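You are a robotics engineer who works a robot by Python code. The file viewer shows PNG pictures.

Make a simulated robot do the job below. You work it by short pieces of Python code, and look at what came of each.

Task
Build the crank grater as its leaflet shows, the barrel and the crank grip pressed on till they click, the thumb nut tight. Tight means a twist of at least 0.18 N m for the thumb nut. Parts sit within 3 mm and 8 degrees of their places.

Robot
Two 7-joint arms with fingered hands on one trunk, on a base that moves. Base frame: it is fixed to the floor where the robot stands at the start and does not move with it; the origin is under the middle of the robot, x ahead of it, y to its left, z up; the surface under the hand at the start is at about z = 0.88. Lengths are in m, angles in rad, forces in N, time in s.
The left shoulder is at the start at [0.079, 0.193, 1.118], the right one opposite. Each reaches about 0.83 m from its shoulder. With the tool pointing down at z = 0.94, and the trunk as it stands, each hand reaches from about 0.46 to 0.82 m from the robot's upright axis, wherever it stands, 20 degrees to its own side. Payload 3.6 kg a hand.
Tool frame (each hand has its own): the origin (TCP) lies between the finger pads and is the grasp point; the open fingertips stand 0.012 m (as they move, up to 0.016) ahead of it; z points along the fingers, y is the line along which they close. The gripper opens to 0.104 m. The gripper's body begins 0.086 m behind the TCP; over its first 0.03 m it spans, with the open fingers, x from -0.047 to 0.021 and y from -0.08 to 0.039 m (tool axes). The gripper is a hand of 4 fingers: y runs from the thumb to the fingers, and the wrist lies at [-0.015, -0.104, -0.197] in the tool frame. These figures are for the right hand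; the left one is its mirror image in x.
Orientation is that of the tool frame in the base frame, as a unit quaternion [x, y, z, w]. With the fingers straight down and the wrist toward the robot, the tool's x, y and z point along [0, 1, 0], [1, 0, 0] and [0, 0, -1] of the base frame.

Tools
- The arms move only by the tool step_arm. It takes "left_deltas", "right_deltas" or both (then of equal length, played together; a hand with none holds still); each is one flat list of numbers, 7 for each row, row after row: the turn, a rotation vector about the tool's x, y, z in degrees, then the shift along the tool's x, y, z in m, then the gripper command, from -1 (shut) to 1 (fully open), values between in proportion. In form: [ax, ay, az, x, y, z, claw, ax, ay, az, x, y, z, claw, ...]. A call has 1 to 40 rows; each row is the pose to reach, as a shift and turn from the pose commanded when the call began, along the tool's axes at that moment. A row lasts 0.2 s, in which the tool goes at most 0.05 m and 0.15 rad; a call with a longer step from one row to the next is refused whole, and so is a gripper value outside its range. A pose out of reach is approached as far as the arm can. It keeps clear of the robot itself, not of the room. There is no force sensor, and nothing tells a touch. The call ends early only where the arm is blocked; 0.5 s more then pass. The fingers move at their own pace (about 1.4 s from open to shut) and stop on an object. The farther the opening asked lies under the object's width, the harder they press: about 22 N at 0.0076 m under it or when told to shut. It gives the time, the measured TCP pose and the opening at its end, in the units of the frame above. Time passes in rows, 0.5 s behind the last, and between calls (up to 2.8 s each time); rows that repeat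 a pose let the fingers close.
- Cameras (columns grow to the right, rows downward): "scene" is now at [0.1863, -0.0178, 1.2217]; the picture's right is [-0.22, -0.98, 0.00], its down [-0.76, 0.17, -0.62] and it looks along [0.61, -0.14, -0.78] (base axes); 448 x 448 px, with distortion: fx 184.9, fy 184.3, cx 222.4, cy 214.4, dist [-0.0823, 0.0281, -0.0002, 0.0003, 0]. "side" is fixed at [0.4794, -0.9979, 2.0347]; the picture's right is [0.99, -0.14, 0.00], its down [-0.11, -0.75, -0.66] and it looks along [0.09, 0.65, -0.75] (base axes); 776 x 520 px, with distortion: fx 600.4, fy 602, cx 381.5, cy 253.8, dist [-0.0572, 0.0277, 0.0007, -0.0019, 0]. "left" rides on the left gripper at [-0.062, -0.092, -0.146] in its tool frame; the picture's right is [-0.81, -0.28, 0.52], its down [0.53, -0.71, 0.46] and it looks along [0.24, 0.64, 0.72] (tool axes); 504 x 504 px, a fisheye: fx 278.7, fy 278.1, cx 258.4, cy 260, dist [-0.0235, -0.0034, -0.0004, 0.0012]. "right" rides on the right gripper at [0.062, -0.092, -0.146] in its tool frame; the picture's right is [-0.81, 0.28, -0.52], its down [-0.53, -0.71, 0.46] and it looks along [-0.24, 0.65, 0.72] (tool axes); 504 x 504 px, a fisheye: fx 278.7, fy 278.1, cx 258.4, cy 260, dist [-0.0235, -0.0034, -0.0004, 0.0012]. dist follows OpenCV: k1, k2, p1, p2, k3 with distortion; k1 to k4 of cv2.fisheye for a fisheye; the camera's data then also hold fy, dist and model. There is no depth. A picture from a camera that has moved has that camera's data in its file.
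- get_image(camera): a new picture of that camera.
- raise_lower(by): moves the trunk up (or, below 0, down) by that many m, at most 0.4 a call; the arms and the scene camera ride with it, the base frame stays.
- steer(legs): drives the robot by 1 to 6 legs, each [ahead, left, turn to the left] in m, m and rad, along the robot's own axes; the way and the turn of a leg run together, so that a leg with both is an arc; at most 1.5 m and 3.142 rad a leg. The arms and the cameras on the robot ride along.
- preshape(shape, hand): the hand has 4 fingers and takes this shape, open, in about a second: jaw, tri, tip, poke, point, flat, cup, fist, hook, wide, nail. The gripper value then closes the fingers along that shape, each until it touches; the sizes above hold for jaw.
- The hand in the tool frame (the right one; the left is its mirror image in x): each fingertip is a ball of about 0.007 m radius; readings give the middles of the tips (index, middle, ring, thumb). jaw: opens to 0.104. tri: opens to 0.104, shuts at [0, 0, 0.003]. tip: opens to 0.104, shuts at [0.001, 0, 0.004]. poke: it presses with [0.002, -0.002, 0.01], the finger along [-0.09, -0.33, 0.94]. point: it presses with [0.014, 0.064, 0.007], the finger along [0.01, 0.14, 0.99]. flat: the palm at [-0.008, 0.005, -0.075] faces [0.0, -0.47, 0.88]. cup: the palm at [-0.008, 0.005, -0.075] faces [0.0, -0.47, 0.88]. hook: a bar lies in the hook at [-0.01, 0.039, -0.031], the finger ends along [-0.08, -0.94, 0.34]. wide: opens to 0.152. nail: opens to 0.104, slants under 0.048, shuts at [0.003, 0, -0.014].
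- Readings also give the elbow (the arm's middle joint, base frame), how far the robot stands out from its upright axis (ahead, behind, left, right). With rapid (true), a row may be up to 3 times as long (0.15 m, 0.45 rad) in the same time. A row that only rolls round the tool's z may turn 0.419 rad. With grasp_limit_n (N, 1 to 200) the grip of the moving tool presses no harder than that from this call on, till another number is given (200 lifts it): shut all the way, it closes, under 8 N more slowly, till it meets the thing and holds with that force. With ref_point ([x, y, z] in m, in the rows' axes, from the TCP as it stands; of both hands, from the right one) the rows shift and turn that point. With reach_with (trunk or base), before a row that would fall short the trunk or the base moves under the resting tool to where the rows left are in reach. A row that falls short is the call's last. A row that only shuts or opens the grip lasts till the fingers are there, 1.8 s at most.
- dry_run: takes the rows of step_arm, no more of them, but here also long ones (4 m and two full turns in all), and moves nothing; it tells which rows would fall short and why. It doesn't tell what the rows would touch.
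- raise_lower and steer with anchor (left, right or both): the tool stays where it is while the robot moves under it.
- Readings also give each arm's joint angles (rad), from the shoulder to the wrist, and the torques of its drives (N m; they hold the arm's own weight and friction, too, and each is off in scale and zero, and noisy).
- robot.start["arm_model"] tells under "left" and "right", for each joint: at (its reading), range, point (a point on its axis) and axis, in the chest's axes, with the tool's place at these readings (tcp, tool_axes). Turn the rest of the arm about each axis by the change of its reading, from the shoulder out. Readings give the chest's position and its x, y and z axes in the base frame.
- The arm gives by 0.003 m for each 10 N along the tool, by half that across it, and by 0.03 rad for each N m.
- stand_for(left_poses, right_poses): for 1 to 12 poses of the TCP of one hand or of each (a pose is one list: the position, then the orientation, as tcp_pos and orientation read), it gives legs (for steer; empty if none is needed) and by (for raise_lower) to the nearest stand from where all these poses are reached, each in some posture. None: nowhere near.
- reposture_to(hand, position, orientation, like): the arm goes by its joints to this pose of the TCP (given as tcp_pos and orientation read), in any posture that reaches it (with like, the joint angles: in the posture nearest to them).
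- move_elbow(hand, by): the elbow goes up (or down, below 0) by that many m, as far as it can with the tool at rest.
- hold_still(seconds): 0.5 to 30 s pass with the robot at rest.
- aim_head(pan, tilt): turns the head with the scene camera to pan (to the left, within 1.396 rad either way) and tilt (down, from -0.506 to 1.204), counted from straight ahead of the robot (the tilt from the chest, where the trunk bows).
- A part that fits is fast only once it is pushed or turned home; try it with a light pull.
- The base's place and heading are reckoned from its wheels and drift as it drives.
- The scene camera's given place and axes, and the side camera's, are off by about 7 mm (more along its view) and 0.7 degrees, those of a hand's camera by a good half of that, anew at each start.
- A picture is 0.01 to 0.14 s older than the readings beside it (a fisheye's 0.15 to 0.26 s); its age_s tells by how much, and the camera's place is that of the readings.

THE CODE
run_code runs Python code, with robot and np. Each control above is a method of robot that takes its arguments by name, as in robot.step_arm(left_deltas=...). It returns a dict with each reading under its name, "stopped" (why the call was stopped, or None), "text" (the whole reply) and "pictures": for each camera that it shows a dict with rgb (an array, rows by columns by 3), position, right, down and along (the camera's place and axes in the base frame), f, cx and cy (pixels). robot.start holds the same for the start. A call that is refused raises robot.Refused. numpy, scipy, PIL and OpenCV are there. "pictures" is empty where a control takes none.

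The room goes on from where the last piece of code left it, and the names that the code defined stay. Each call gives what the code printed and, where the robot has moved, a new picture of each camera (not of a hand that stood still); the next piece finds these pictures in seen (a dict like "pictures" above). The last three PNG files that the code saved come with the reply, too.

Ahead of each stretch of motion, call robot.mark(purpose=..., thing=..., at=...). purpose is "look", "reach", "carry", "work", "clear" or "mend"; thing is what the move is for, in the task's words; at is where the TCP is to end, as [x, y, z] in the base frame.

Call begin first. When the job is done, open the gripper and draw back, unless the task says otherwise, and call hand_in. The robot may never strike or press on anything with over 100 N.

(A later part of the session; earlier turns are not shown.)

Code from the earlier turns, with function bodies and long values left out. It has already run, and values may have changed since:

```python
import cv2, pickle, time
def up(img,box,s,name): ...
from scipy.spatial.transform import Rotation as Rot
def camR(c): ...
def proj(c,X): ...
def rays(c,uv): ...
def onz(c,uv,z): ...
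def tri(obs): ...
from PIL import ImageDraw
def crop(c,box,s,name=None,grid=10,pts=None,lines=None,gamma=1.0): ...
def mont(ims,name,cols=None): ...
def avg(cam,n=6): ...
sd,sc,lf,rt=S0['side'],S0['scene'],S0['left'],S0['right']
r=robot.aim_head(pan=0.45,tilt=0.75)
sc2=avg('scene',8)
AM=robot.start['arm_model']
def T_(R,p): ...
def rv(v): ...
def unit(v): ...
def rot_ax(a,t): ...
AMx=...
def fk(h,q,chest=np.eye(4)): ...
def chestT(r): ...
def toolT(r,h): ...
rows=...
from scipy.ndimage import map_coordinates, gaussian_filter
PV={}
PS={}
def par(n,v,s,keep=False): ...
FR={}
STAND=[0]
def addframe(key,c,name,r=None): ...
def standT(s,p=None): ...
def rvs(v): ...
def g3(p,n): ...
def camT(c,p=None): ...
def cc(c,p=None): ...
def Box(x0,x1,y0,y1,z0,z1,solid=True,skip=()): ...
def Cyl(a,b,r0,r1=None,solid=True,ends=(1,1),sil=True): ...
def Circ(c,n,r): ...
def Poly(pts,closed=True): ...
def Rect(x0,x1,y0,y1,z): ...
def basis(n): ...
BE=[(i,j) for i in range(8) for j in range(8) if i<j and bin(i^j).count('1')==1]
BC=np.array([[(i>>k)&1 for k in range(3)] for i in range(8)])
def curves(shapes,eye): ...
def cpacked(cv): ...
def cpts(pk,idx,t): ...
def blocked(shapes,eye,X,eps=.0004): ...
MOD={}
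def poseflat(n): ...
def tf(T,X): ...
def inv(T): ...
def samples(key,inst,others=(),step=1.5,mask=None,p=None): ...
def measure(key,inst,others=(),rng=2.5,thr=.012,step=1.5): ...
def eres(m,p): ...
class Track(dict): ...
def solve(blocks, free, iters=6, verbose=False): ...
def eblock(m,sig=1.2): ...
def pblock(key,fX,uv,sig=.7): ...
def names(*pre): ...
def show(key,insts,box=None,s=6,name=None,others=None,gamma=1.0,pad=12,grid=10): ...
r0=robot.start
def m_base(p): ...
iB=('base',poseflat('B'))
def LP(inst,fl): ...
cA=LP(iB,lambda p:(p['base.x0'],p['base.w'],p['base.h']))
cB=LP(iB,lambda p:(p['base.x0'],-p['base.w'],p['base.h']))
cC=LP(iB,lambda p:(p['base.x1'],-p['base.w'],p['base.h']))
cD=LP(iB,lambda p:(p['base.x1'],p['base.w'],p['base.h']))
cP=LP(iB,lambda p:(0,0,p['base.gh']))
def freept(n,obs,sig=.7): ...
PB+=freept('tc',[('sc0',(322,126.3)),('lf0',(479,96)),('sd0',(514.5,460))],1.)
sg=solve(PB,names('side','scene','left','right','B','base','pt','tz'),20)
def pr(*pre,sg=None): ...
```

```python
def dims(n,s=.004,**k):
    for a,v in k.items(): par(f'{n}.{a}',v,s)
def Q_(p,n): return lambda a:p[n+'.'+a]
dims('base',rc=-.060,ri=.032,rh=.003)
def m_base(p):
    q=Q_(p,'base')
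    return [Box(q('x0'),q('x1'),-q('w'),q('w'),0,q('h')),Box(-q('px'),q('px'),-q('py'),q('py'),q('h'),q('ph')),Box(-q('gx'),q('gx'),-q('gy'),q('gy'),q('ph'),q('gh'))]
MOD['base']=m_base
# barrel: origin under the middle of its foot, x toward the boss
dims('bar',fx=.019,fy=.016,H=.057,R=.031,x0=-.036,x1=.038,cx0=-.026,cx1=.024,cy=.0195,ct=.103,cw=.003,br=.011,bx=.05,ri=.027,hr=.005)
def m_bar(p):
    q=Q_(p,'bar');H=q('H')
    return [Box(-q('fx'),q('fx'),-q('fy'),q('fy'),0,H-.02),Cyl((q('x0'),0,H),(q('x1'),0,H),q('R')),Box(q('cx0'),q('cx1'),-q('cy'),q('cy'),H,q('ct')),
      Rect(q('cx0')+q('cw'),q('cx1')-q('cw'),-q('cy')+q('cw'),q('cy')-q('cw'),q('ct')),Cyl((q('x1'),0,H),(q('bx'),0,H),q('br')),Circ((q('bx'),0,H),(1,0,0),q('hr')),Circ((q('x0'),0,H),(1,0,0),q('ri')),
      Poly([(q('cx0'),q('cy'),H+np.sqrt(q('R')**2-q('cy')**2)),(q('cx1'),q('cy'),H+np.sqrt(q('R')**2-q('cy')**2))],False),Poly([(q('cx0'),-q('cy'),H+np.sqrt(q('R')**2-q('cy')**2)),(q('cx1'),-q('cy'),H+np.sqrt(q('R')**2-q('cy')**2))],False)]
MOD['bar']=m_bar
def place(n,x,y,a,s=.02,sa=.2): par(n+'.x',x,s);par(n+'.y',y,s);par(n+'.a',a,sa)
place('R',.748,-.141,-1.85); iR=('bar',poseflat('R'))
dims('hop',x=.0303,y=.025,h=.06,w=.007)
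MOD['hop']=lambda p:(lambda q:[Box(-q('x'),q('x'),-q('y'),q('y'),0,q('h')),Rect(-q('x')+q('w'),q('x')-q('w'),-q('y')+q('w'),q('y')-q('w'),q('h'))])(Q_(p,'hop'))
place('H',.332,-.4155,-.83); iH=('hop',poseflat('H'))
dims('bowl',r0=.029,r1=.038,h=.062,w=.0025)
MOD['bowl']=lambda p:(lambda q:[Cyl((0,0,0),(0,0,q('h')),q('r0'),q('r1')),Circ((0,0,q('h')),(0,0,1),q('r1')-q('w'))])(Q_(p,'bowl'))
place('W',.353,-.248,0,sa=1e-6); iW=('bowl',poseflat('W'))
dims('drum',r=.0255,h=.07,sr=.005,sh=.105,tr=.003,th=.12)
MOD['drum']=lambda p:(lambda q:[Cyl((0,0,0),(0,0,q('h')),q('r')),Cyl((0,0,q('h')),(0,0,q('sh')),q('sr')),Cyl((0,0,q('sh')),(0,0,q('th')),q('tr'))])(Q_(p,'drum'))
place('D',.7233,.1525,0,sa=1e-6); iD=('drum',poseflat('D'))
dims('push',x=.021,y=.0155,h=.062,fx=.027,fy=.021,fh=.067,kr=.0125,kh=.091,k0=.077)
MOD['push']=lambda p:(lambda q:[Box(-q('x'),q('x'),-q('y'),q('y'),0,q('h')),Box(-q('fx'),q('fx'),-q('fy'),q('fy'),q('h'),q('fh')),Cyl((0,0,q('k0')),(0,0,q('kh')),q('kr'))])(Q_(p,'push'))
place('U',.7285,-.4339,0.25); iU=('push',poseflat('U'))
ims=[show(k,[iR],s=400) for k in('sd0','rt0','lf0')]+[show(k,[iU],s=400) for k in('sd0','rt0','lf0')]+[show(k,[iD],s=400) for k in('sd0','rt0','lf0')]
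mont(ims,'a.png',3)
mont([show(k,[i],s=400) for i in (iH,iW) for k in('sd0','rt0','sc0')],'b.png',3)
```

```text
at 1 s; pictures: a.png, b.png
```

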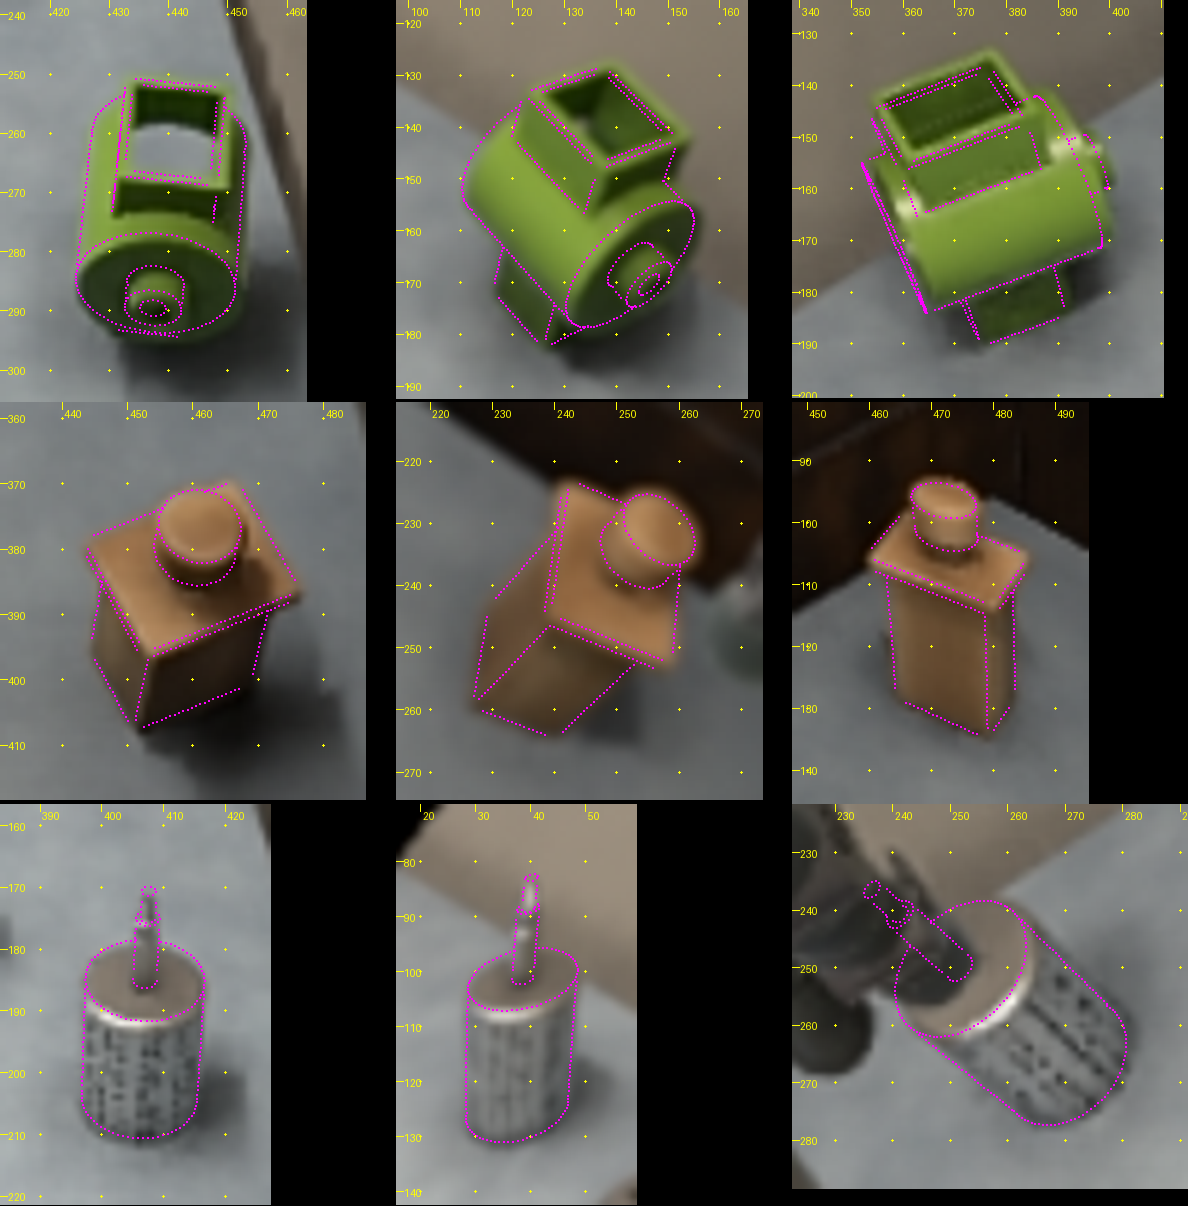

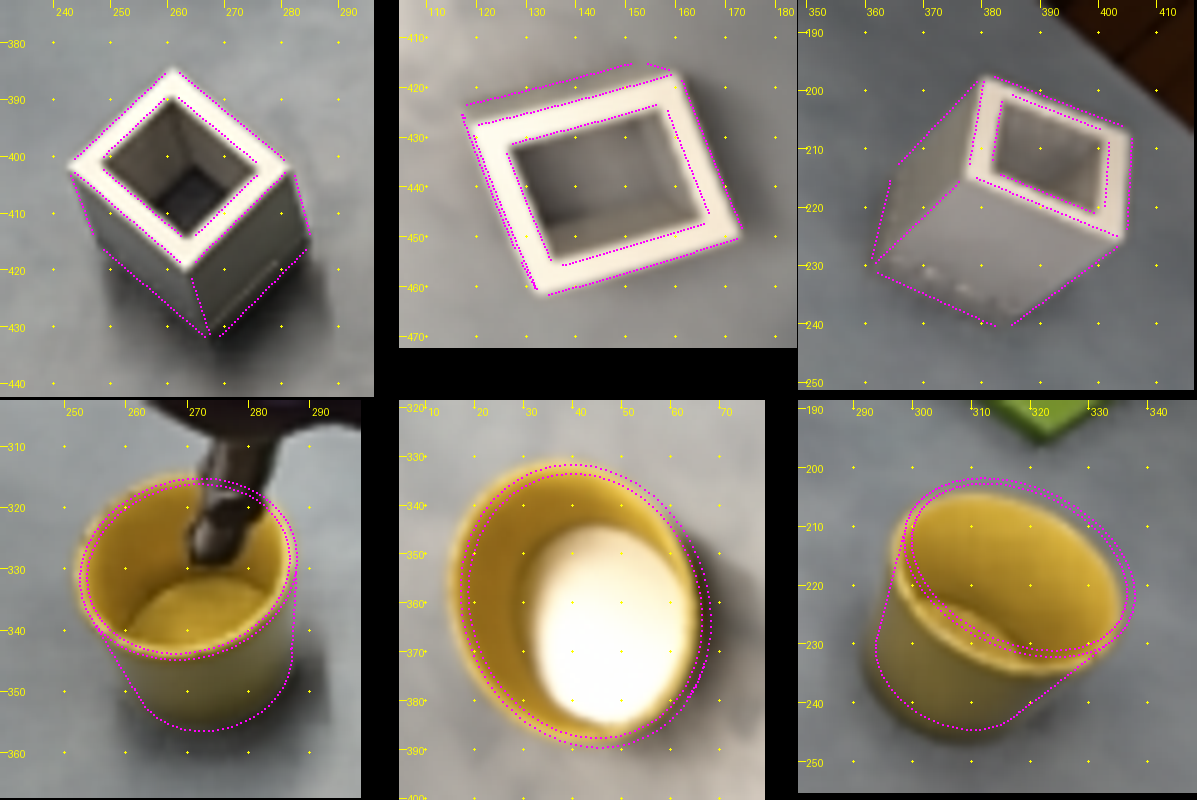

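```python
FR['lf0']['mask']=[[(220,225),(246,228),(256,247),(252,258),(236,268),(220,268)]]
FR['sd0']['mask']=[[(270,305),(286,305),(280,331),(268,331)]]
PV['W.x']=.351;PV['W.y']=-.244;PV['bowl.h']=.058;PV['R.x']=.7505;PV['R.a']=-1.82;PV['bar.cy']=.021
OBS=[(k,iB) for k in('sd0','sc0','rt0')]+[(k,i) for i in(iR,iU,iD) for k in('sd0','rt0','lf0')]+[(k,i) for i in(iH,iW) for k in('sd0','rt0','sc0')]+[('sc0',iU)]
CAM=lambda:names('side','scene','left','right')
def fit(obs,free,extra=(),rngs=(2.5,1.8,1.3),others=(),iters=4):
    for rg in rngs:
        M=[measure(k,i,others,rg) for k,i in obs];M=[m for m in M if m is not None and len(m['I'])]
        sg=solve([eblock(m) for m in M]+list(extra),free,iters)
    return sg,M
t=time.time()
sg,M=fit(OBS,CAM()+names('B','base','R','bar','U','push','D','drum','H','hop','W','bowl','tz','pt'),extra=PB[15:])
print(time.time()-t)
for n in [('side','scene','left','right'),('tz','B','base'),('R','bar'),('U','push'),('D','drum'),('H','hop'),('W','bowl'),('pt',)]: pr(*n,sg=sg)
print([(m['key'],m['inst'][0],len(m['I']),round(float(np.median(abs(eres(m,PV)))),2)) for m in M])
ims=[show(k,[iR],s=400) for k in('sd0','rt0','lf0')]+[show(k,[iB],s=400) for k in('sd0','rt0','sc0')]+[show(k,[iW],s=400) for k in('sd0','rt0','sc0')]
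mont(ims,'a.png',3)
```

```text
4.688875198364258
side.r0=-0.0040±0.0023, side.t0=0.0046±0.0039, side.r1=0.0020±0.0028, side.t1=0.0019±0.0033, side.r2=-0.0009±0.0027, side.t2=0.0030±0.0047, side.f=0.0002±0.0019, scene.r0=-0.0018±0.0029, scene.t0=-0.0030±0.0023, scene.r1=0.0023±0.0034, scene.t1=0.0007±0.0023, scene.r2=-0.0001±0.0032, scene.t2=-0.0098±0.0020, scene.f=-0.0004±0.0019, left.r0=0.0023±0.0034, left.t0=0.0021±0.0022, left.r1=0.0014±0.0032, left.t1=-0.0003±0.0020, left.r2=-0.0002±0.0024, left.t2=0.0035±0.0022, left.f=0.0005±0.0018, right.r0=0.0014±0.0027, right.t0=0.0011±0.0020, right.r1=0.0016±0.0026, right.t1=0.0005±0.0020, right.r2=-0.0027±0.0022, right.t2=-0.0012±0.0019, right.f=-0.0008±0.0017
tz=0.8850±0.0030, B.x=0.5541±0.0023, B.y=-0.4363±0.0022, B.a=-1.1953±0.0035, base.x0=-0.1257±0.0007, base.x1=0.0843±0.0006, base.w=0.0640±0.0003, base.h=0.0095±0.0007, base.px=0.0182±0.0006, base.py=0.0169±0.0003, base.ph=0.0705±0.0012, base.gx=0.0100±0.0006, base.gy=0.0087±0.0005, base.gh=0.0937±0.0013, base.rc=-0.0600±0.0040, base.ri=0.0320±0.0040, base.rh=0.0030±0.0040
bar.fx=0.0200±0.0008, bar.fy=0.0174±0.0009, bar.H=0.0553±0.0008, bar.R=0.0318±0.0003, bar.x0=-0.0356±0.0009, bar.x1=0.0389±0.0009, bar.cx0=-0.0250±0.0010, bar.cx1=0.0241±0.0010, bar.cy=0.0199±0.0003, bar.ct=0.1028±0.0008, bar.cw=0.0005±0.0004, bar.br=0.0119±0.0007, bar.bx=0.0455±0.0012, bar.ri=0.0249±0.0021, bar.hr=0.0026±0.0019, R.x=0.7480±0.0028, R.y=-0.1460±0.0022, R.a=-1.8360±0.0084
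push.x=0.0214±0.0005, push.y=0.0166±0.0006, push.h=0.0647±0.0009, push.fx=0.0275±0.0004, push.fy=0.0222±0.0004, push.fh=0.0651±0.0008, push.kr=0.0141±0.0004, push.kh=0.0917±0.0009, push.k0=0.0793±0.0012, U.x=0.7284±0.0028, U.y=-0.4351±0.0024, U.a=0.2930±0.0162
drum.r=0.0261±0.0004, drum.h=0.0710±0.0010, drum.sr=0.0030±0.0013, drum.sh=0.1058±0.0020, drum.tr=0.0022±0.0016, drum.th=0.1200±0.0027, D.x=0.7204±0.0030, D.y=0.1449±0.0028, D.a=-0.0000±0.0000
hop.x=0.0304±0.0002, hop.y=0.0254±0.0002, hop.h=0.0578±0.0009, hop.w=0.0087±0.0002, H.x=0.3324±0.0019, H.y=-0.4166±0.0021, H.a=-0.8436±0.0080
bowl.r0=0.0297±0.0006, bowl.r1=0.0368±0.0002, bowl.h=0.0569±0.0009, bowl.w=0.0000±0.0002, W.x=0.3526±0.0018, W.y=-0.2463±0.0018, W.a=0.0000±0.0000
pt.drumtip0=0.7210±0.0038, pt.drumtip1=0.1482±0.0050, pt.drumtip2=1.0029±0.0043, pt.hole0=0.7126±0.0033, pt.hole1=0.0429±0.0027, pt.hole2=0.8947±0.0037, pt.pin0=0.6423±0.0030, pt.pin1=0.0483±0.0026, pt.pin2=0.9129±0.0036, pt.knob0=0.7281±0.0029, pt.knob1=-0.4347±0.0025, pt.knob2=0.9764±0.0030, pt.h10=0.3307±0.0020, pt.h11=-0.3778±0.0022, pt.h12=0.9432±0.0031, pt.h20=0.3717±0.0021, pt.h21=-0.4226±0.0023, pt.h22=0.9431±0.0031, pt.h30=0.3339±0.0020, pt.h31=-0.4554±0.0024, pt.h32=0.9435±0.0031, pt.h40=0.2938±0.0020, pt.h41=-0.4116±0.0023, pt.h42=0.9434±0.0031, pt.ch10=0.7347±0.0035, pt.ch11=-0.1151±0.0030, pt.ch12=0.9905±0.0038, pt.ltr0=0.4643±0.0026, pt.ltr1=-0.1067±0.0021, pt.ltr2=1.1482±0.0026, pt.tc0=0.8131±0.0037, pt.tc1=-0.5806±0.0033, pt.tc2=0.8817±0.0041
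[('sd0', 'base', 387, 0.23), ('sc0', 'base', 223, 0.21), ('rt0', 'base', 460, 0.27), ('sd0', 'bar', 202, 0.26), ('rt0', 'bar', 230, 0.24), ('lf0', 'bar', 266, 0.26), ('sd0', 'push', 174, 0.2), ('rt0', 'push', 153, 0.21), ('lf0', 'push', 130, 0.22), ('sd0', 'drum', 90, 0.31), ('rt0', 'drum', 93, 0.31), ('lf0', 'drum', 76, 0.36), ('sd0', 'hop', 151, 0.11), ('rt0', 'hop', 197, 0.14), ('sc0', 'hop', 136, 0.15), ('sd0', 'bowl', 147, 0.37), ('rt0', 'bowl', 220, 0.31), ('sc0', 'bowl', 174, 0.23), ('sc0', 'push', 82, 0.43)]
at 1 s; pictures: a.png
```

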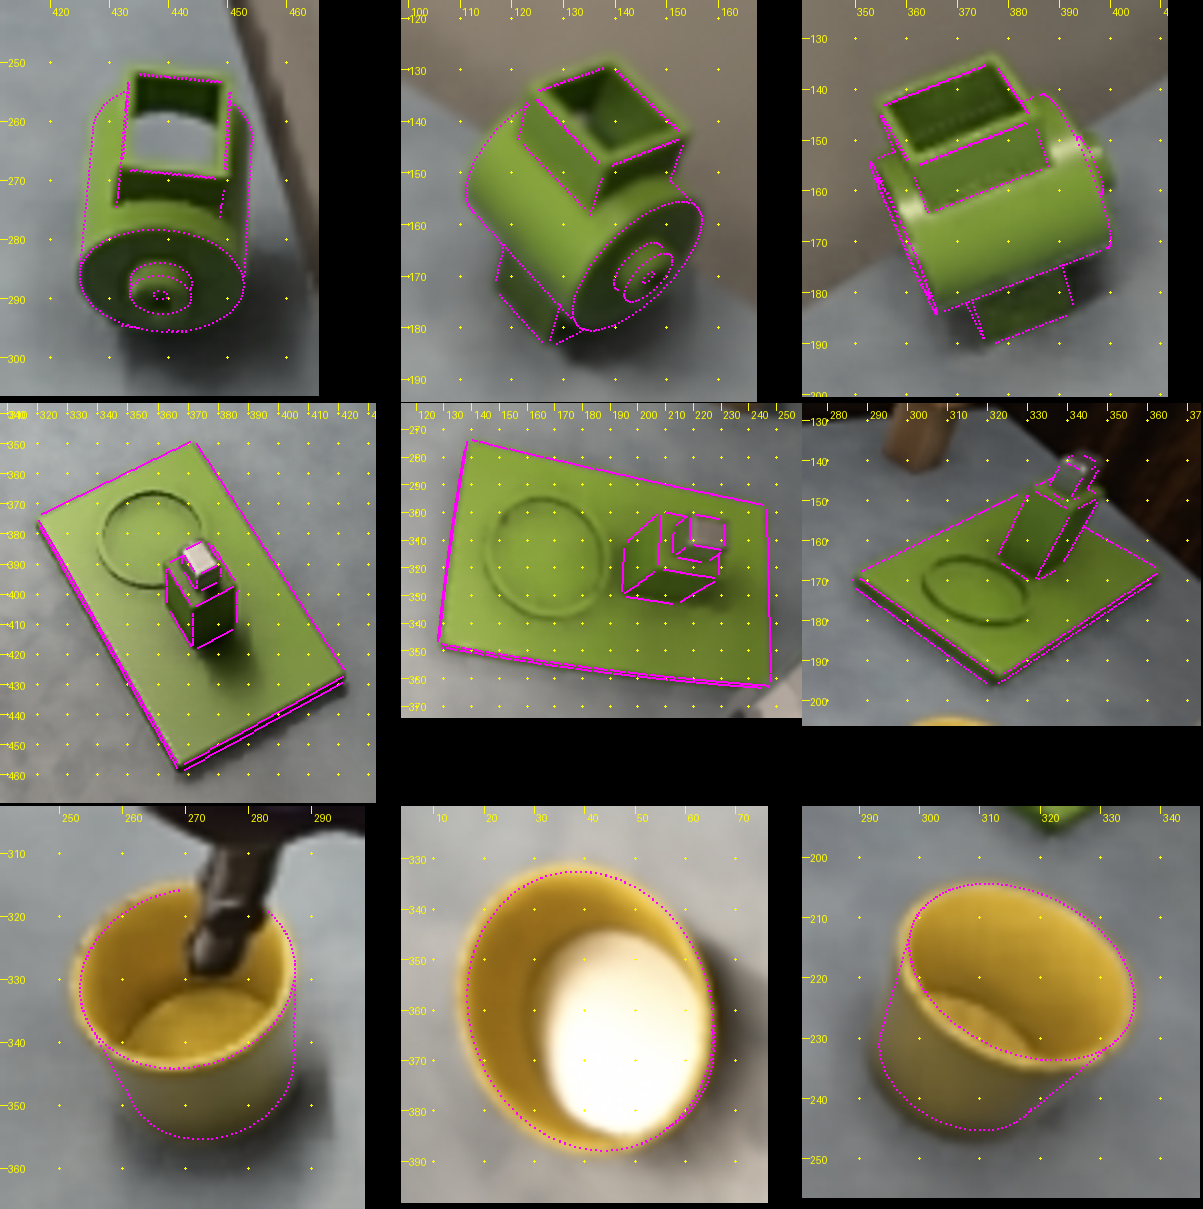

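```python
def rlog(R): return Rot.from_matrix(R).as_rotvec()
def jac(h,q,ch):
    T,pts,ax=fk(h,q,ch); return T,np.vstack([np.cross(ax,T[:3,3]-pts).T,ax.T]),pts
def ik(h,Td,ch,q0,iters=60,margin=.03,null=None):
    q=np.array(q0,float);lo=AMx[h]['rng'][:,0]+margin;hi=AMx[h]['rng'][:,1]-margin;W=np.diag([1,1,1,.3,.3,.3])
    for i in range(iters):
        T,J,pts=jac(h,q,ch);e=W@np.r_[Td[:3,3]-T[:3,3],rlog(Td[:3,:3]@T[:3,:3].T)];J=W@J
        if np.linalg.norm(e)<2e-5: break
        act=np.ones(7)
        for k in range(2):
            Ja=J*act;d=Ja.T@np.linalg.solve(Ja@Ja.T+1e-4*np.eye(6),e)
            bad=((q<=lo+1e-9)&(d<0))|((q>=hi-1e-9)&(d>0))
            if not bad.any(): break
            act[bad]=0
        d*=min(1,.4/max(abs(d).max(),1e-9));q=np.clip(q+d,lo,hi)
    return q,np.linalg.norm(e)
def handpts(h,T,op=.06):
    s=1 if h=='right' else -1;y=op/2+.007
    L=[(.006,y,.003,.008),(-.011,y,.004,.008),(-.028,y,0,.008),(0,-y,.002,.008),(.006,y+.008,-.03,.011),(-.03,y+.008,-.03,.011),(0,-y-.01,-.03,.012),(.008,.03,-.07,.016),(-.031,.03,-.07,.016),(0,-.05,-.075,.02),
       (-.013,.005,-.1,.034),(-.013,-.045,-.105,.036),(-.015,-.071,-.153,.04),(.062,-.092,-.146,.022)]
    L=np.array(L);L[:,0]*=s;return np.c_[tf(T,L[:,:3]),L[:,3]]
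def armpts(h,q,ch,op=.06):
    T,p,_=fk(h,q,ch);L=[]
    for t in(.3,.55,.8,1): L.append([*(p[1]+(p[3]-p[1])*t),.055])
    for t in(.2,.4,.6,.8): L.append([*(p[3]+(p[5]-p[3])*t),.048])
    L.append([*p[5],.052]);return np.vstack([L,handpts(h,T,op)])
def sd_box(X,lo,hi):
    d=np.maximum(np.array(lo)-X,X-np.array(hi));return np.linalg.norm(np.maximum(d,0),axis=1)+np.minimum(d.max(1),0)
def sd_seg2(P2,a,b):
    a=np.array(a);b=np.array(b);t=np.clip((P2-a)@(b-a)/((b-a)@(b-a)),0,1);return np.linalg.norm(P2-a-t[:,None]*(b-a),axis=1)
LEAF=[(.318,.885),(.464,1.15),(.47,1.148),(.445,1.09),(.505,.885)]
def sd_leaf(X):
    P2=X[:,[0,2]];d=np.min([sd_seg2(P2,LEAF[i],LEAF[(i+1)%5]) for i in range(5)],0)
    ins=np.array([cv2.pointPolygonTest(np.array(LEAF,np.float32),(float(a),float(b)),False)>0 for a,b in P2]);d=np.where(ins,-d,d)
    dy=np.maximum(-.112-X[:,1],X[:,1]-.322);return np.hypot(np.maximum(d,0),np.maximum(dy,0))+np.minimum(np.maximum(d,dy),0)
CYL=dict(bar=(.748,-.146,.05,.99),push=(.728,-.435,.035,.978),hop=(.332,-.417,.04,.944),bowl=(.353,-.246,.039,.944),drum=(.72,.148,.027,1.005),grip=(.655,.28,.012,.935),post=(.554,-.436,.025,.98))
def clear(S,skip=()):
    X=S[:,:3];D=dict(leaf=sd_leaf(X),wall=.835-X[:,0],table=sd_box(X,(.185,-.582,.84),(.815,.54,.885)))
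    for n,(x,y,rr,z) in CYL.items():
        a=np.hypot(X[:,0]-x,X[:,1]-y)-rr;b=X[:,2]-z;D[n]=np.hypot(np.maximum(a,0),np.maximum(b,0))+np.minimum(np.maximum(a,b),0)
    return {k:(round(float((v-S[:,3]).min()),3),int((v-S[:,3]).argmin())) for k,v in D.items() if k not in skip}
def minclear(S,skip=()):
    c=clear(S,skip);k=min(c,key=lambda k:c[k][0]);return k,*c[k]
def chest_at(x,y,a=0,z=1.1276,pitch=.552,cx=.063):
    Rz=rot_ax((0,0,1),a);return T_(Rz@rot_ax((0,1,0),pitch),np.array([x,y,z])+Rz@[cx,0,0])
def frameT(p,z,y):
    z=unit(z);y=np.array(y,float);y=unit(y-z*(y@z));return T_(np.array([np.cross(y,z),y,z]).T,p)
def downT(p,yaw,tilt=0):
    # fingers down, tool y along the heading yaw; tilt>0 leans the fingers forward
    T=frameT(p,(0,0,-1),(np.cos(yaw),np.sin(yaw),0));T[:3,:3]=T[:3,:3]@rot_ax((1,0,0),-tilt);return T
RNG=np.random.default_rng(0)
def sols(h,Td,ch,n=24,margin=.03):
    out=[];R_=AMx[h]['rng']
    for i in range(n):
        q,e=ik(h,Td,ch,RNG.uniform(R_[:,0],R_[:,1])*.7+.3*R_.mean(1),margin=margin)
        if e<2e-4: out.append(q)
    return out
def report(h,Td,ch,skip=(),op=.06,n=24,top=3):
    S=sols(h,Td,ch,n)
    if not S: print('   none');return
    L=sorted([(clear(armpts(h,q,ch,op))['leaf'][0],i) for i,q in enumerate(S)],reverse=True)
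    print('  ',len(S),'sols; leaf',L[0][0],'..',L[-1][0],'elbow z',np.round([min(fk(h,q,ch)[1][3][2] for q in S),max(fk(h,q,ch)[1][3][2] for q in S)],2))
    for c,i in L[:top]: print('     ',np.round(S[i],2),fk(h,S[i],ch)[1][3].round(2),minclear(armpts(h,S[i],ch,op),skip))
t=time.time()
for z,pit,cx in[(1.1276,.552,.063),(1.23,.4,.05)]:
    print('chest',z)
    print('barrel R');report('right',downT((.748,-.146,.975),-.265),chest_at(.075,-.12,0,z,pit,cx),('bar',),top=1)
    print('post R');report('right',downT((.554,-.436,1.08),.375),chest_at(.075,-.12,0,z,pit,cx),('post',),top=1)
    for y in(.3,.45,.6,.7):
        for yaw in(0,.6,-.6):
            print('nut R',y,yaw);report('right',downT((.583,.33,.892),yaw),chest_at(.075,y,0,z,pit,cx),('table',),.03,top=1)
print(time.time()-t)
```

```text
chest 1.1276
barrel R
   13 sols; leaf 0.103 .. 0.025 elbow z [1.   1.28]
      [ 2.31  0.24 -1.7   1.24  1.15 -1.37  1.32] [ 0.46 -0.36  1.17] ('wall', 0.031, 13)
post R
   17 sols; leaf 0.288 .. 0.288 elbow z [1.06 1.37]
      [ 0.56  2.35 -0.04  1.94 -0.7   0.66  2.93] [ 0.18 -0.53  1.34] ('push', 0.131, 11)
nut R 0.3 0
   13 sols; leaf -0.047 .. -0.111 elbow z [0.87 1.08]
      [ 2.    0.35 -1.53  1.95  0.82 -1.61  1.57] [0.46 0.03 1.08] ('leaf', -0.047, 3)
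nut R 0.3 0.6
   14 sols; leaf -0.059 .. -0.102 elbow z [0.87 1.1 ]
      [ 2.05  0.52 -1.58  1.96  0.98 -1.14  0.96] [ 0.44 -0.02  1.1 ] ('leaf', -0.059, 3)
nut R 0.3 -0.6
   8 sols; leaf -0.028 .. -0.051 elbow z [1.09 1.3 ]
      [ 2.83 -0.22 -2.41  1.75 -1.43  1.02 -0.83] [0.4  0.19 1.3 ] ('leaf', -0.028, 7)
nut R 0.45 0
   17 sols; leaf -0.042 .. -0.077 elbow z [0.85 1.28]
      [-0.61  2.4   0.99  2.18  0.95 -1.11  1.64] [0.39 0.06 1.2 ] ('leaf', -0.042, 7)
nut R 0.45 0.6
   19 sols; leaf -0.032 .. -0.089 elbow z [0.86 1.28]
      [-0.3   2.49  0.53  2.09 -2.03  0.36 -2.06] [0.36 0.08 1.27] ('leaf', -0.032, 7)
nut R 0.45 -0.6
   18 sols; leaf 0.003 .. -0.065 elbow z [0.87 1.16]
      [ 0.99 -0.37 -0.17  2.08 -0.8  -1.94  0.32] [0.3  0.38 0.87] ('leaf', 0.003, 3)
nut R 0.6 0
   19 sols; leaf -0.021 .. -0.064 elbow z [0.9  1.32]
      [ 2.85 -0.35  2.54  2.15  2.14  0.78  1.13] [0.39 0.5  1.3 ] ('leaf', -0.021, 8)
nut R 0.6 0.6
   21 sols; leaf -0.019 .. -0.087 elbow z [0.87 1.3 ]
      [ 2.62 -0.34  2.25  1.97  1.87  1.31  0.91] [0.43 0.49 1.25] ('leaf', -0.019, 7)
nut R 0.6 -0.6
   20 sols; leaf 0.016 .. -0.064 elbow z [0.86 1.3 ]
      [ 1.11 -0.36  0.35  2.16 -0.68 -1.81 -0.14] [0.34 0.51 0.88] ('leaf', 0.016, 8)
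nut R 0.7 0
   21 sols; leaf -0.021 .. -0.058 elbow z [0.87 1.31]
      [ 1.52 -0.26  1.01  1.98 -0.43 -1.91 -1.13] [0.42 0.56 0.95] ('leaf', -0.021, 8)
nut R 0.7 0.6
   20 sols; leaf -0.009 .. -0.079 elbow z [0.89 1.3 ]
      [ 1.97 -0.21  1.49  1.75  2.29  1.95  1.15] [0.46 0.54 1.07] ('leaf', -0.009, 22)
nut R 0.7 -0.6
   18 sols; leaf 0.016 .. -0.035 elbow z [0.88 1.32]
      [ 1.35 -0.33  0.77  2.06 -0.65 -1.69 -0.48] [0.39 0.59 0.92] ('leaf', 0.016, 8)
chest 1.23
barrel R
   10 sols; leaf 0.105 .. 0.021 elbow z [1.06 1.25]
      [ 2.09  0.17 -1.97  1.16 -1.98  1.11 -1.69] [ 0.45 -0.34  1.25] ('wall', 0.031, 13)
post R
   20 sols; leaf 0.288 .. 0.224 elbow z [1.04 1.46]
      [-1.07  1.69  1.65  2.02 -1.62  1.09 -2.92] [ 0.21 -0.62  1.23] ('push', 0.131, 11)
nut R 0.3 0
   21 sols; leaf -0.051 .. -0.067 elbow z [0.95 1.13]
      [ 1.64  0.34 -1.62  1.81 -2.56  1.46 -1.58] [0.43 0.03 1.12] ('leaf', -0.051, 5)
nut R 0.3 0.6
   16 sols; leaf -0.043 .. -0.071 elbow z [0.95 1.2 ]
      [ 1.93  0.44 -1.95  1.82 -2.35  0.83 -1.97] [ 0.44 -0.    1.2 ] ('leaf', -0.043, 5)
nut R 0.3 -0.6
   16 sols; leaf -0.038 .. -0.066 elbow z [0.96 1.21]
      [ 1.96  0.06 -1.99  1.61  1.01 -1.55  2.28] [0.46 0.11 1.21] ('leaf', -0.038, 6)
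nut R 0.45 0
   20 sols; leaf -0.042 .. -0.065 elbow z [0.93 1.27]
      [ 1.53  0.8  -1.49  2.04 -2.58  1.31 -1.8 ] [0.36 0.05 1.12] ('leaf', -0.042, 6)
nut R 0.45 0.6
   19 sols; leaf -0.029 .. -0.059 elbow z [0.93 1.3 ]
      [-0.78  2.53  0.56  1.95  0.54 -0.36  1.52] [0.4  0.09 1.3 ] ('leaf', -0.029, 7)
nut R 0.45 -0.6
   17 sols; leaf 0.006 .. -0.063 elbow z [0.93 1.23]
      [ 0.63 -0.37 -0.12  1.94 -0.73 -1.61  0.46] [0.24 0.37 0.95] ('leaf', 0.006, 7)
nut R 0.6 0
   16 sols; leaf -0.021 .. -0.057 elbow z [0.93 1.31]
      [ 0.83 -0.33  0.6   2.01 -0.14 -1.64 -0.67] [0.29 0.49 0.96] ('leaf', -0.021, 8)
nut R 0.6 0.6
   18 sols; leaf -0.026 .. -0.056 elbow z [0.95 1.31]
      [ 1.08 -0.32  0.89  1.83 -0.07 -1.92 -1.37] [0.35 0.48 1.  ] ('leaf', -0.026, 7)
nut R 0.6 -0.6
   19 sols; leaf 0.016 .. -0.037 elbow z [0.95 1.32]
      [ 0.72 -0.3   0.34  2.01 -0.51 -1.54  0.06] [0.26 0.49 0.95] ('leaf', 0.016, 8)
nut R 0.7 0
   23 sols; leaf -0.021 .. -0.053 elbow z [0.95 1.35]
      [ 0.9  -0.08  0.75  1.85  0.04 -1.69 -0.75] [0.31 0.51 0.96] ('leaf', -0.021, 8)
nut R 0.7 0.6
   23 sols; leaf -0.012 .. -0.049 elbow z [0.97 1.33]
      [ 2.01 -0.1   2.05  1.61  2.09  1.47  0.88] [0.46 0.51 1.22] ('leaf', -0.012, 7)
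nut R 0.7 -0.6
   18 sols; leaf 0.016 .. -0.024 elbow z [0.94 1.35]
      [ 0.85 -0.19  0.62  1.92 -0.37 -1.51 -0.17] [0.3  0.55 0.95] ('leaf', 0.016, 8)
7.348251581192017
at 1 s; pictures: none, as the robot has not moved
```

```python
print('tray',tri([(cc('sc1'),(93,141.5)),(cc('sd0'),(323,36.5))]),tri([(cc('sc1'),(97.5,160.5)),(cc('sd0'),(326,69))]),tri([(cc('sc1'),(122,149)),(cc('sd0'),(368,68))]))
for z in(.84,.88,.92): print(z,onz(cc('sd0'),[(218,113),(408,103)],z)[:,:2].ravel(),onz(cc('sc1'),[(40,231),(149,163)],z)[:,:2].ravel())
for n,uv,z in [('red',(356,144),.897),('nut',(349.7,166.5),.895),('grip',(377.2,178.5),.885),('griptop',(377.2,166.8),.935),('t1',(214,138.5),.885),('t2',(414,121),.885),('t3',(514.5,460),.885),('t4',(195.5,508),.885),('lb2',(323,172),.888),('lb1',(337,287.5),.888),('lf1',(255.3,178),.885)]:
    print(n,onz(cc('sd0'),uv,z))
print('leaf tl',tri([(cc('sc1'),(156.8,113.7)),(cc('lf0'),(109,400.5))]),'bl',tri([(cc('sc1'),(139.5,255)),(cc('lf0'),(258.5,489))]),onz(cc('sc1'),[(139.5,255),(341,348)],.885))
crop(sd,(200,0,420,190),5,'a.png',grid=20)
crop(sd,(0,30,260,480),2.6,'b.png',grid=20)
qR=np.array(r['right_joint angles']);qL=np.array(r['left_joint angles'])
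def nat(h,Td,ch,n=30):
    # solutions with the elbow outward and the present wrist branch
    S=[q for q in sols(h,Td,ch,n,margin=.08) if q[5]<0 and q[1]>-.3 and abs(q[2])<2.0]
    if not S: print('    none');return
    L=[(clear(armpts(h,q,ch,.04))['leaf'][0],q) for q in S];L.sort(key=lambda a:-a[0])
    print('    ',len(S),'leaf',L[0][0],L[-1][0],np.round(L[0][1],2),fk(h,L[0][1],ch)[1][3].round(2),'| worst elbow',fk(h,L[-1][1],ch)[1][3].round(2))
for z,pit,cx in[(1.1276,.552,.063),(1.23,.4,.05)]:
  for y,a in((.8,0),(.9,0),(1.0,0),(.85,-.3)):
    for yaw in(-.7,-1.,-1.3):
        print('nut R',z,y,a,yaw,end='');nat('right',downT((.583,.33,.892),yaw),chest_at(.075,y,a,z,pit,cx))
```

```text
tray (array([0.567 , 0.7862, 1.0093]), [array([-7.4, -5.8]), array([3.8, 8.4])]) (array([0.5602, 0.7784, 0.919 ]), [array([-1.5, -1.1]), array([0.7, 1.8])]) (array([0.7024, 0.7999, 0.9022]), [array([-0.3, -0.2]), array([0.1, 0.4])])
0.84 [0.1882 0.7062 0.8198 0.6706] [0.2565 0.692  0.7338 0.6835]
0.88 [0.1981 0.649  0.8085 0.6146] [0.2488 0.6267 0.6784 0.619 ]
0.92 [0.208  0.5917 0.7972 0.5586] [0.2411 0.5613 0.623  0.5545]
red [[0.6147 0.4087 0.897 ]]
nut [[0.5853 0.3131 0.895 ]]
grip [[0.6577 0.2625 0.885 ]]
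griptop [[0.6568 0.2549 0.935 ]]
t1 [[0.1919 0.5125 0.885 ]]
t2 [[0.8091 0.5107 0.885 ]]
t3 [[ 0.8111 -0.5824  0.885 ]]
t4 [[ 0.1967 -0.5863  0.885 ]]
lb2 [[0.5079 0.3084 0.888 ]]
lb1 [[ 0.5077 -0.1105  0.888 ]]
lf1 [[0.3157 0.3142 0.885 ]]
leaf tl (array([0.4649, 0.3112, 1.1477]), [array([0.9, 0.9]), array([-1.7,  0.5])]) bl (array([0.3163, 0.3181, 0.8801]), [array([0.5, 0.3]), array([-0.6,  0.3])]) [[ 0.3144  0.3157  0.885 ]
 [ 0.3173 -0.1115  0.885 ]]
nut R 1.1276 0.8 0 -0.7     18 leaf 0.026 -0.003 [ 1.65 -0.22  1.14  1.86 -0.75 -1.48 -0.69] [0.44 0.65 0.99] | worst elbow [0.22 0.32 1.  ]
nut R 1.1276 0.8 0 -1.0     21 leaf 0.046 0.003 [ 1.28  0.03  0.65  1.84 -0.6  -1.73  0.02] [0.38 0.58 0.9 ] | worst elbow [0.24 0.31 1.07]
nut R 1.1276 0.8 0 -1.3     16 leaf 0.051 0.006 [ 1.53 -0.23  0.92  1.76 -1.08 -1.45  0.1 ] [0.42 0.66 0.96] | worst elbow [0.27 0.33 1.04]
nut R 1.1276 0.9 0 -0.7     17 leaf 0.026 0.018 [ 1.38  0.27  0.85  1.56 -0.3  -1.64 -0.37] [0.38 0.6  0.93] | worst elbow [0.2 0.4 1.1]
nut R 1.1276 0.9 0 -1.0     16 leaf 0.046 0.039 [-0.13  2.49 -0.36  1.56  1.65 -0.36  1.58] [0.33 0.51 1.29] | worst elbow [0.22 0.4  1.11]
nut R 1.1276 0.9 0 -1.3     19 leaf 0.051 0.05 [-0.18  2.48 -0.25  1.51  1.71 -0.62  1.77] [0.34 0.51 1.28] | worst elbow [0.25 0.41 1.12]
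nut R 1.1276 1.0 0 -0.7     17 leaf 0.026 0.026 [ 1.29  0.73  0.57  1.11  0.16 -1.46 -0.14] [0.32 0.59 0.97] | worst elbow [0.42 0.66 1.03]
nut R 1.1276 1.0 0 -1.0     21 leaf 0.046 0.046 [-0.5   1.82  0.76  1.14  1.27 -0.92  0.98] [0.25 0.51 1.15] | worst elbow [0.35 0.61 0.97]
nut R 1.1276 1.0 0 -1.3     19 leaf 0.051 0.051 [ 1.51  1.23 -0.75  1.1   0.72 -1.37  1.09] [0.27 0.52 1.06] | worst elbow [0.31 0.57 0.99]
nut R 1.1276 0.85 -0.3 -0.7     16 leaf 0.026 0.009 [ 1.31  0.26  0.11  1.52  0.01 -1.67  0.18] [0.29 0.49 0.92] | worst elbow [0.21 0.35 1.08]
nut R 1.1276 0.85 -0.3 -1.0     18 leaf 0.046 0.025 [ 1.51 -0.25  0.67  1.49 -0.79 -1.46 -0.04] [0.37 0.62 0.96] | worst elbow [0.23 0.37 1.05]
nut R 1.1276 0.85 -0.3 -1.3     14 leaf 0.051 0.036 [ 1.49  0.56 -0.52  1.4   0.2  -1.83  1.14] [0.27 0.43 0.98] | worst elbow [0.26 0.37 1.09]
nut R 1.23 0.8 0 -0.7     20 leaf 0.026 0.0 [ 1.01 -0.06  0.85  1.72 -0.36 -1.43 -0.28] [0.34 0.6  0.98] | worst elbow [0.23 0.31 1.18]
nut R 1.23 0.8 0 -1.0     16 leaf 0.046 0.013 [ 1.14 -0.19  0.95  1.7  -0.69 -1.3  -0.07] [0.36 0.64 1.  ] | worst elbow [0.25 0.32 1.15]
nut R 1.23 0.8 0 -1.3     17 leaf 0.051 0.019 [ 1.25 -0.26  1.03  1.62 -1.01 -1.22  0.24] [0.38 0.66 1.03] | worst elbow [0.27 0.33 1.15]
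nut R 1.23 0.9 0 -0.7     19 leaf 0.026 0.02 [ 0.64  0.95  0.05  1.42  0.57 -1.2   0.58] [0.21 0.45 1.05] | worst elbow [0.22 0.41 1.17]
nut R 1.23 0.9 0 -1.0     19 leaf 0.046 0.041 [ 0.84  0.49  0.45  1.42 -0.06 -1.44  0.43] [0.28 0.55 0.99] | worst elbow [0.25 0.41 1.22]
nut R 1.23 0.9 0 -1.3     18 leaf 0.051 0.051 [ 0.99  0.32  0.56  1.36 -0.44 -1.47  0.57] [0.32 0.59 0.99] | worst elbow [0.32 0.58 0.99]
nut R 1.23 1.0 0 -0.7     18 leaf 0.026 0.026 [ 1.04  0.68  0.57  0.92  0.19 -1.17 -0.13] [0.3  0.6  1.05] | worst elbow [0.25 0.52 1.18]
nut R 1.23 1.0 0 -1.0     18 leaf 0.046 0.046 [ 0.95  0.87  0.08  0.96  0.35 -1.16  0.53] [0.27 0.57 1.07] | worst elbow [0.26 0.55 1.09]
nut R 1.23 1.0 0 -1.3     13 leaf 0.051 0.051 [ 1.08  0.96 -0.29  0.9   0.38 -1.23  0.99] [0.28 0.56 1.09] | worst elbow [0.35 0.57 1.25]
nut R 1.23 0.85 -0.3 -0.7     14 leaf 0.026 0.012 [ 1.02  0.3   0.03  1.36  0.06 -1.37  0.28] [0.24 0.5  1.  ] | worst elbow [0.22 0.37 1.18]
nut R 1.23 0.85 -0.3 -1.0     15 leaf 0.046 0.036 [ 1.29 -0.29  0.85  1.33 -0.81 -1.15  0.  ] [0.34 0.64 1.05] | worst elbow [0.26 0.39 1.23]
nut R 1.23 0.85 -0.3 -1.3     17 leaf 0.051 0.049 [ 1.36  0.63 -0.9   1.23  0.39 -1.53  1.4 ] [0.25 0.42 1.08] | worst elbow [0.25 0.41 1.11]
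at 1 s; pictures: a.png, b.png
```

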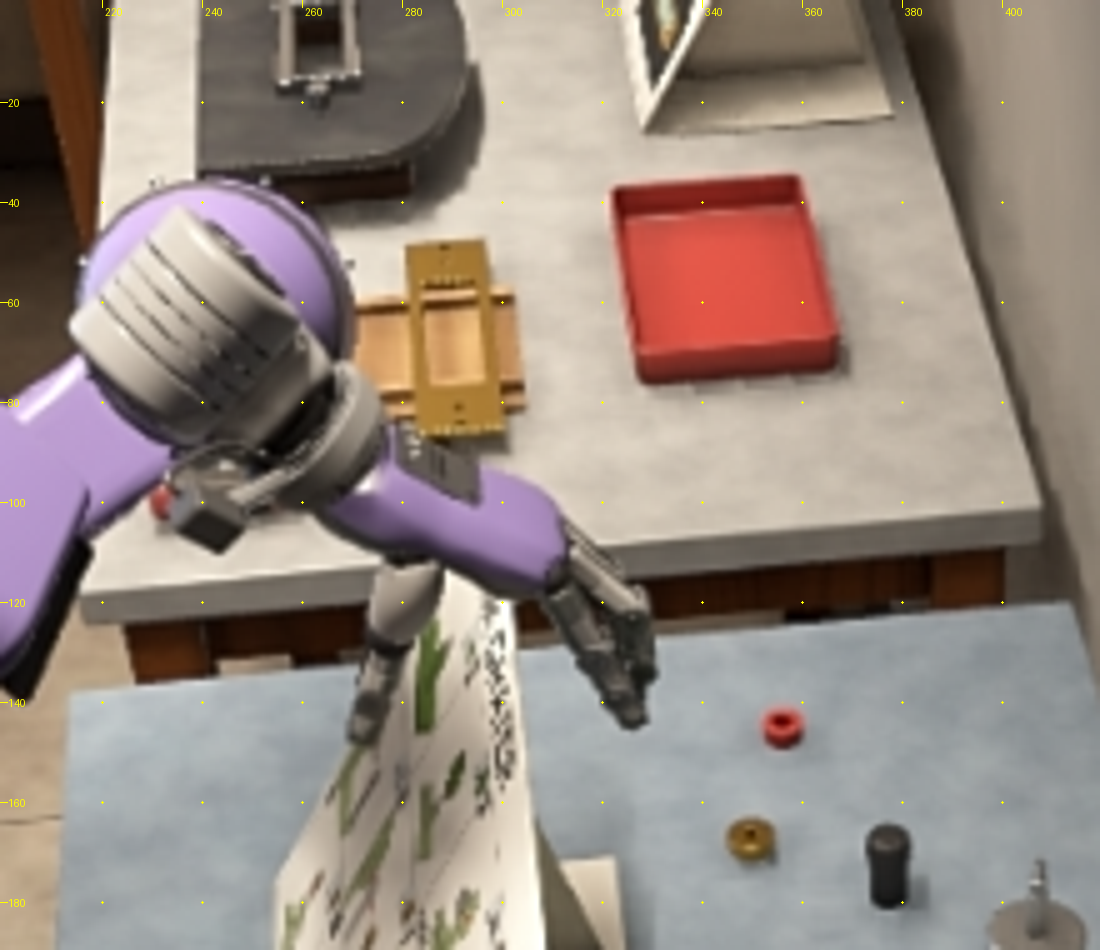

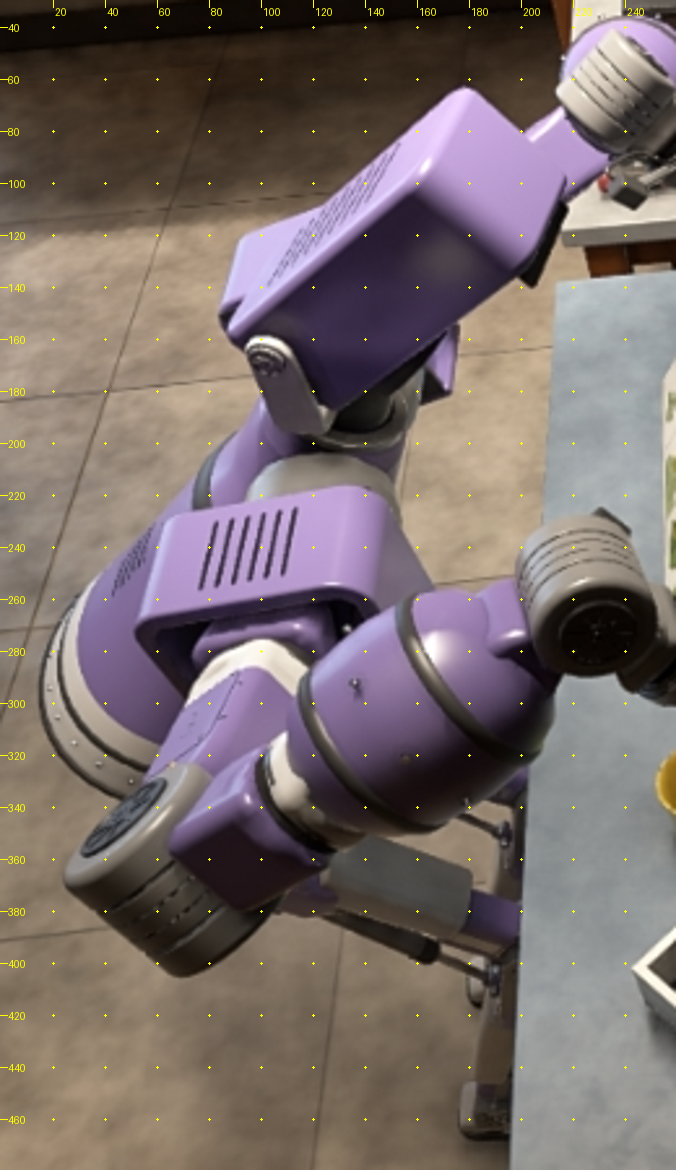

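```python
CYL['grip']=(.657,.259,.012,.937)
LAST=[r]; CMD={h:toolT(r,h) for h in('left','right')}; GR={'left':1.,'right':1.}
def gv(w): return float(np.clip(w/.104*2-1,-1,1))
def brief(r):
    print('t',r['time'],'stopped',r['stopped'],'base',r['robot x, y, heading'],'chest',r['chest position'])
    for h in('left','right'):
        if h+'_tcp_pos' in r: print(' ',h,r[h+'_tcp_pos'],r[h+'_orientation'],'w',r[h+'_grip_width'],'q',r[h+'_joint angles'],'elb',r[h+'_elbow'])
def upd(r,resync=()):
    m=dict(LAST[0]);m.update(r);LAST[0]=m
    for h in resync: CMD[h]=toolT(m,h)
    return m
def interp(A,B,s):
    return T_(A[:3,:3]@rv(rlog(A[:3,:3].T@B[:3,:3])*s),A[:3,3]+(B[:3,3]-A[:3,3])*s)
def dist(A,B,v,w): return max(np.linalg.norm(A[:3,3]-B[:3,3])/v,np.linalg.norm(rlog(A[:3,:3].T@B[:3,:3]))/w)
def mkpath(Ts,v=.042,w=.125,blend=.3,ease=True,n=None):
    # dense path through the poses with rounded corners, then rows with eased ends
    D=[Ts[0]]
    for i in range(1,len(Ts)):
        if i<len(Ts)-1 and blend>0:
            a=interp(Ts[i-1],Ts[i],1-blend);b=interp(Ts[i],Ts[i+1],blend);s0=D[-1]
            D+=[interp(s0,a,s) for s in np.linspace(0,1,25)[1:]]+[interp(interp(a,Ts[i],s),interp(Ts[i],b,s),s) for s in np.linspace(0,1,25)[1:]]
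        else: s0=D[-1];D+=[interp(s0,Ts[i],s) for s in np.linspace(0,1,25)[1:]]
    L=np.r_[0,np.cumsum([dist(D[i],D[i+1],v,w)+1e-9 for i in range(len(D)-1)])]
    if n is None: n=max(1,int(np.ceil(L[-1]+(2 if ease and L[-1]>1.5 else 0))))
    sp=np.ones(n)
    if ease and n>=4: sp[0]=.45;sp[-1]=.3;sp[-2]=.7;sp[1]=.85
    u=np.cumsum(sp)/sp.sum()*L[-1];out=[]
    for x in u:
        i=min(np.searchsorted(L,x,side='right')-1,len(D)-2);out.append(interp(D[i],D[i+1],min(1,(x-L[i])/(L[i+1]-L[i]))))
    return out
def torows(h,Ps,g):
    g=[g]*len(Ps) if np.isscalar(g) else g;I=inv(CMD[h]);rows=[]
    for P_,gg in zip(Ps,g):
        d=I@P_;rows+=[float(x) for x in(*np.degrees(rlog(d[:3,:3])),*d[:3,3],gg)]
    return rows
def armpts(h,q,ch,op=.06):
    T,p,_=fk(h,q,ch);L=[]
    for t in(.3,.55,.8,1): L.append([*(p[1]+(p[3]-p[1])*t),.058])
    for t,rr in((.25,.055),(.45,.067),(.62,.067),(.8,.05)): L.append([*(p[3]+(p[5]-p[3])*t),rr])
    L.append([*p[5],.05]);return np.vstack([L,handpts(h,T,op)])
def simpath(h,Ps,skip=(),op=.06,q0=None,ch=None,verbose=True):
    q=np.array(LAST[0][h+'_joint angles']) if q0 is None else q0;ch=chestT(LAST[0]) if ch is None else ch;worst={};emax=0;lim=9
    W=standT(STAND[0])
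    for i,P_ in enumerate(Ps):
        q,e=ik(h,P_,ch,q,margin=.0);emax=max(emax,e);S=armpts(h,q,ch,op);S[:,:3]=tf(W,S[:,:3]);lim=min(lim,np.minimum(q-AMx[h]['rng'][:,0],AMx[h]['rng'][:,1]-q).min())
        for k,v in clear(S,skip).items():
            if k not in worst or v[0]<worst[k][0]: worst[k]=(v[0],v[1],i)
    if verbose: print(h,len(Ps),'rows; err',round(emax,4),'lim',round(lim,2),{k:v for k,v in worst.items() if v[0]<.05},'end q',q.round(2),'elbow',fk(h,q,ch)[1][3].round(3))
    return q
def dry(h,Ps,g=None):
    t=robot.dry_run(**{h+'_deltas':torows(h,Ps[:40],GR[h] if g is None else g)})['text'];print('dry:',t.split('\n'+h+' fingertips')[0]);return t.startswith('every row')
def go(left=None,right=None,gl=None,gr=None,quiet=False,**kw):
    A={h:(list(P_),g) for h,P_,g in(('left',left,gl),('right',right,gr)) if P_ is not None};n=max(len(v[0]) for v in A.values());B={}
    for h,(P_,g) in A.items():
        g=GR[h] if g is None else g;g=[g]*len(P_) if np.isscalar(g) else list(g);B[h]=(P_+[P_[-1]]*(n-len(P_)),g+[g[-1]]*(n-len(g)))
    for s in range(0,n,40):
        r=robot.step_arm(**{h+'_deltas':torows(h,P_[s:s+40],g[s:s+40]) for h,(P_,g) in B.items()},**kw);m=upd(r)
        for h,(P_,g) in B.items(): CMD[h]=P_[s:s+40][-1];GR[h]=g[s:s+40][-1]
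        if r['stopped']:
            print('STOPPED',r['stopped'])
            for h in B: CMD[h]=toolT(m,h)
            break
    if not quiet:
        for h in B:
            d=inv(CMD[h])@toolT(m,h);print(h,'t',m['time'],'pos',m[h+'_tcp_pos'],'off(tool,mm)',(d[:3,3]*1e3).round(1),'deg',np.degrees(rlog(d[:3,:3])).round(2),'w',m[h+'_grip_width'],'q',m[h+'_joint angles'],'elb',m[h+'_elbow'],'chest',m['chest position'])
    return m
def snap(tag,cams,n=5):
    for cam in cams: addframe({'side':'sd','scene':'sc','left':'lf','right':'rt'}[cam]+str(tag),avg(cam,n),cam,LAST[0])
def newstand(s=.01,sa=.012):
    k=STAND[0];STAND[0]=n=k+1
    for a,sg_ in(('x',s),('y',s),('a',sa),('z',.0003)): par(f's{n}.{a}',PV.get(f's{k}.{a}',0) if a!='z' else 0,sg_)
def sh(T,d): T=T.copy();T[:3,3]+=d;return T
def sht(T,d): return T@T_(np.eye(3),d)
robot.mark(purpose="reach",thing="barrel",at=[0.748,-0.14,0.975])
r=upd(robot.raise_lower(by=0.10),('left','right'));print(r['text'])
```

```text
time: 3.3
left_tcp_pos: [0.4592, 0.0847, 1.272]
left_orientation: [0.707, 0.707, 0.001, -0.001]
left_grip_width: 0.1038
left_shape: jaw
left_fingertips: [[-0.0055, 0.0588, 0.0036], [0.0114, 0.0592, 0.0041], [0.028, 0.0602, 0.0004], [-0.0001, -0.0589, 0.0019]]
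left_joint angles: [2.227, 0.543, -0.981, 1.883, 1.333, -2.014, 1.183]
left_joint torques: [13.63, -0.27, 5.85, -1.7, -0.48, 0.23, 0.1]
left_elbow: [0.3262, 0.3302, 1.3003]
right_tcp_pos: [0.4507, -0.4016, 1.2794]
right_orientation: [0.707, 0.707, 0.0, 0.0]
right_grip_width: 0.1035
right_shape: jaw
right_fingertips: [[0.0059, 0.0583, 0.0036], [-0.0115, 0.0586, 0.0039], [-0.0275, 0.0593, -0.0004], [-0.0003, -0.059, 0.0017]]
right_joint angles: [0.408, 2.012, 0.454, 1.665, 1.906, -1.307, 0.283]
right_joint torques: [8.33, 10.1, 4.96, -4.58, -0.29, 0.52, -0.06]
right_elbow: [0.0849, -0.4694, 1.3594]
trunk travel left (down, up): [-0.45, 0.086]
robot x, y, heading: [-0.0008, 0.0034, 0.003]
stands out: [0.536, 0.26, 0.406, 0.54]
chest position: [0.0401, -0.0006, 1.2264]
chest axes: [[0.9164, 0.0, -0.4002], [0.0, 1.0, 0.0], [0.4002, 0.0, 0.9164]]
head pan, tilt: [0.45, 0.749]
at 3 s; pictures: scene, right, left, side
```

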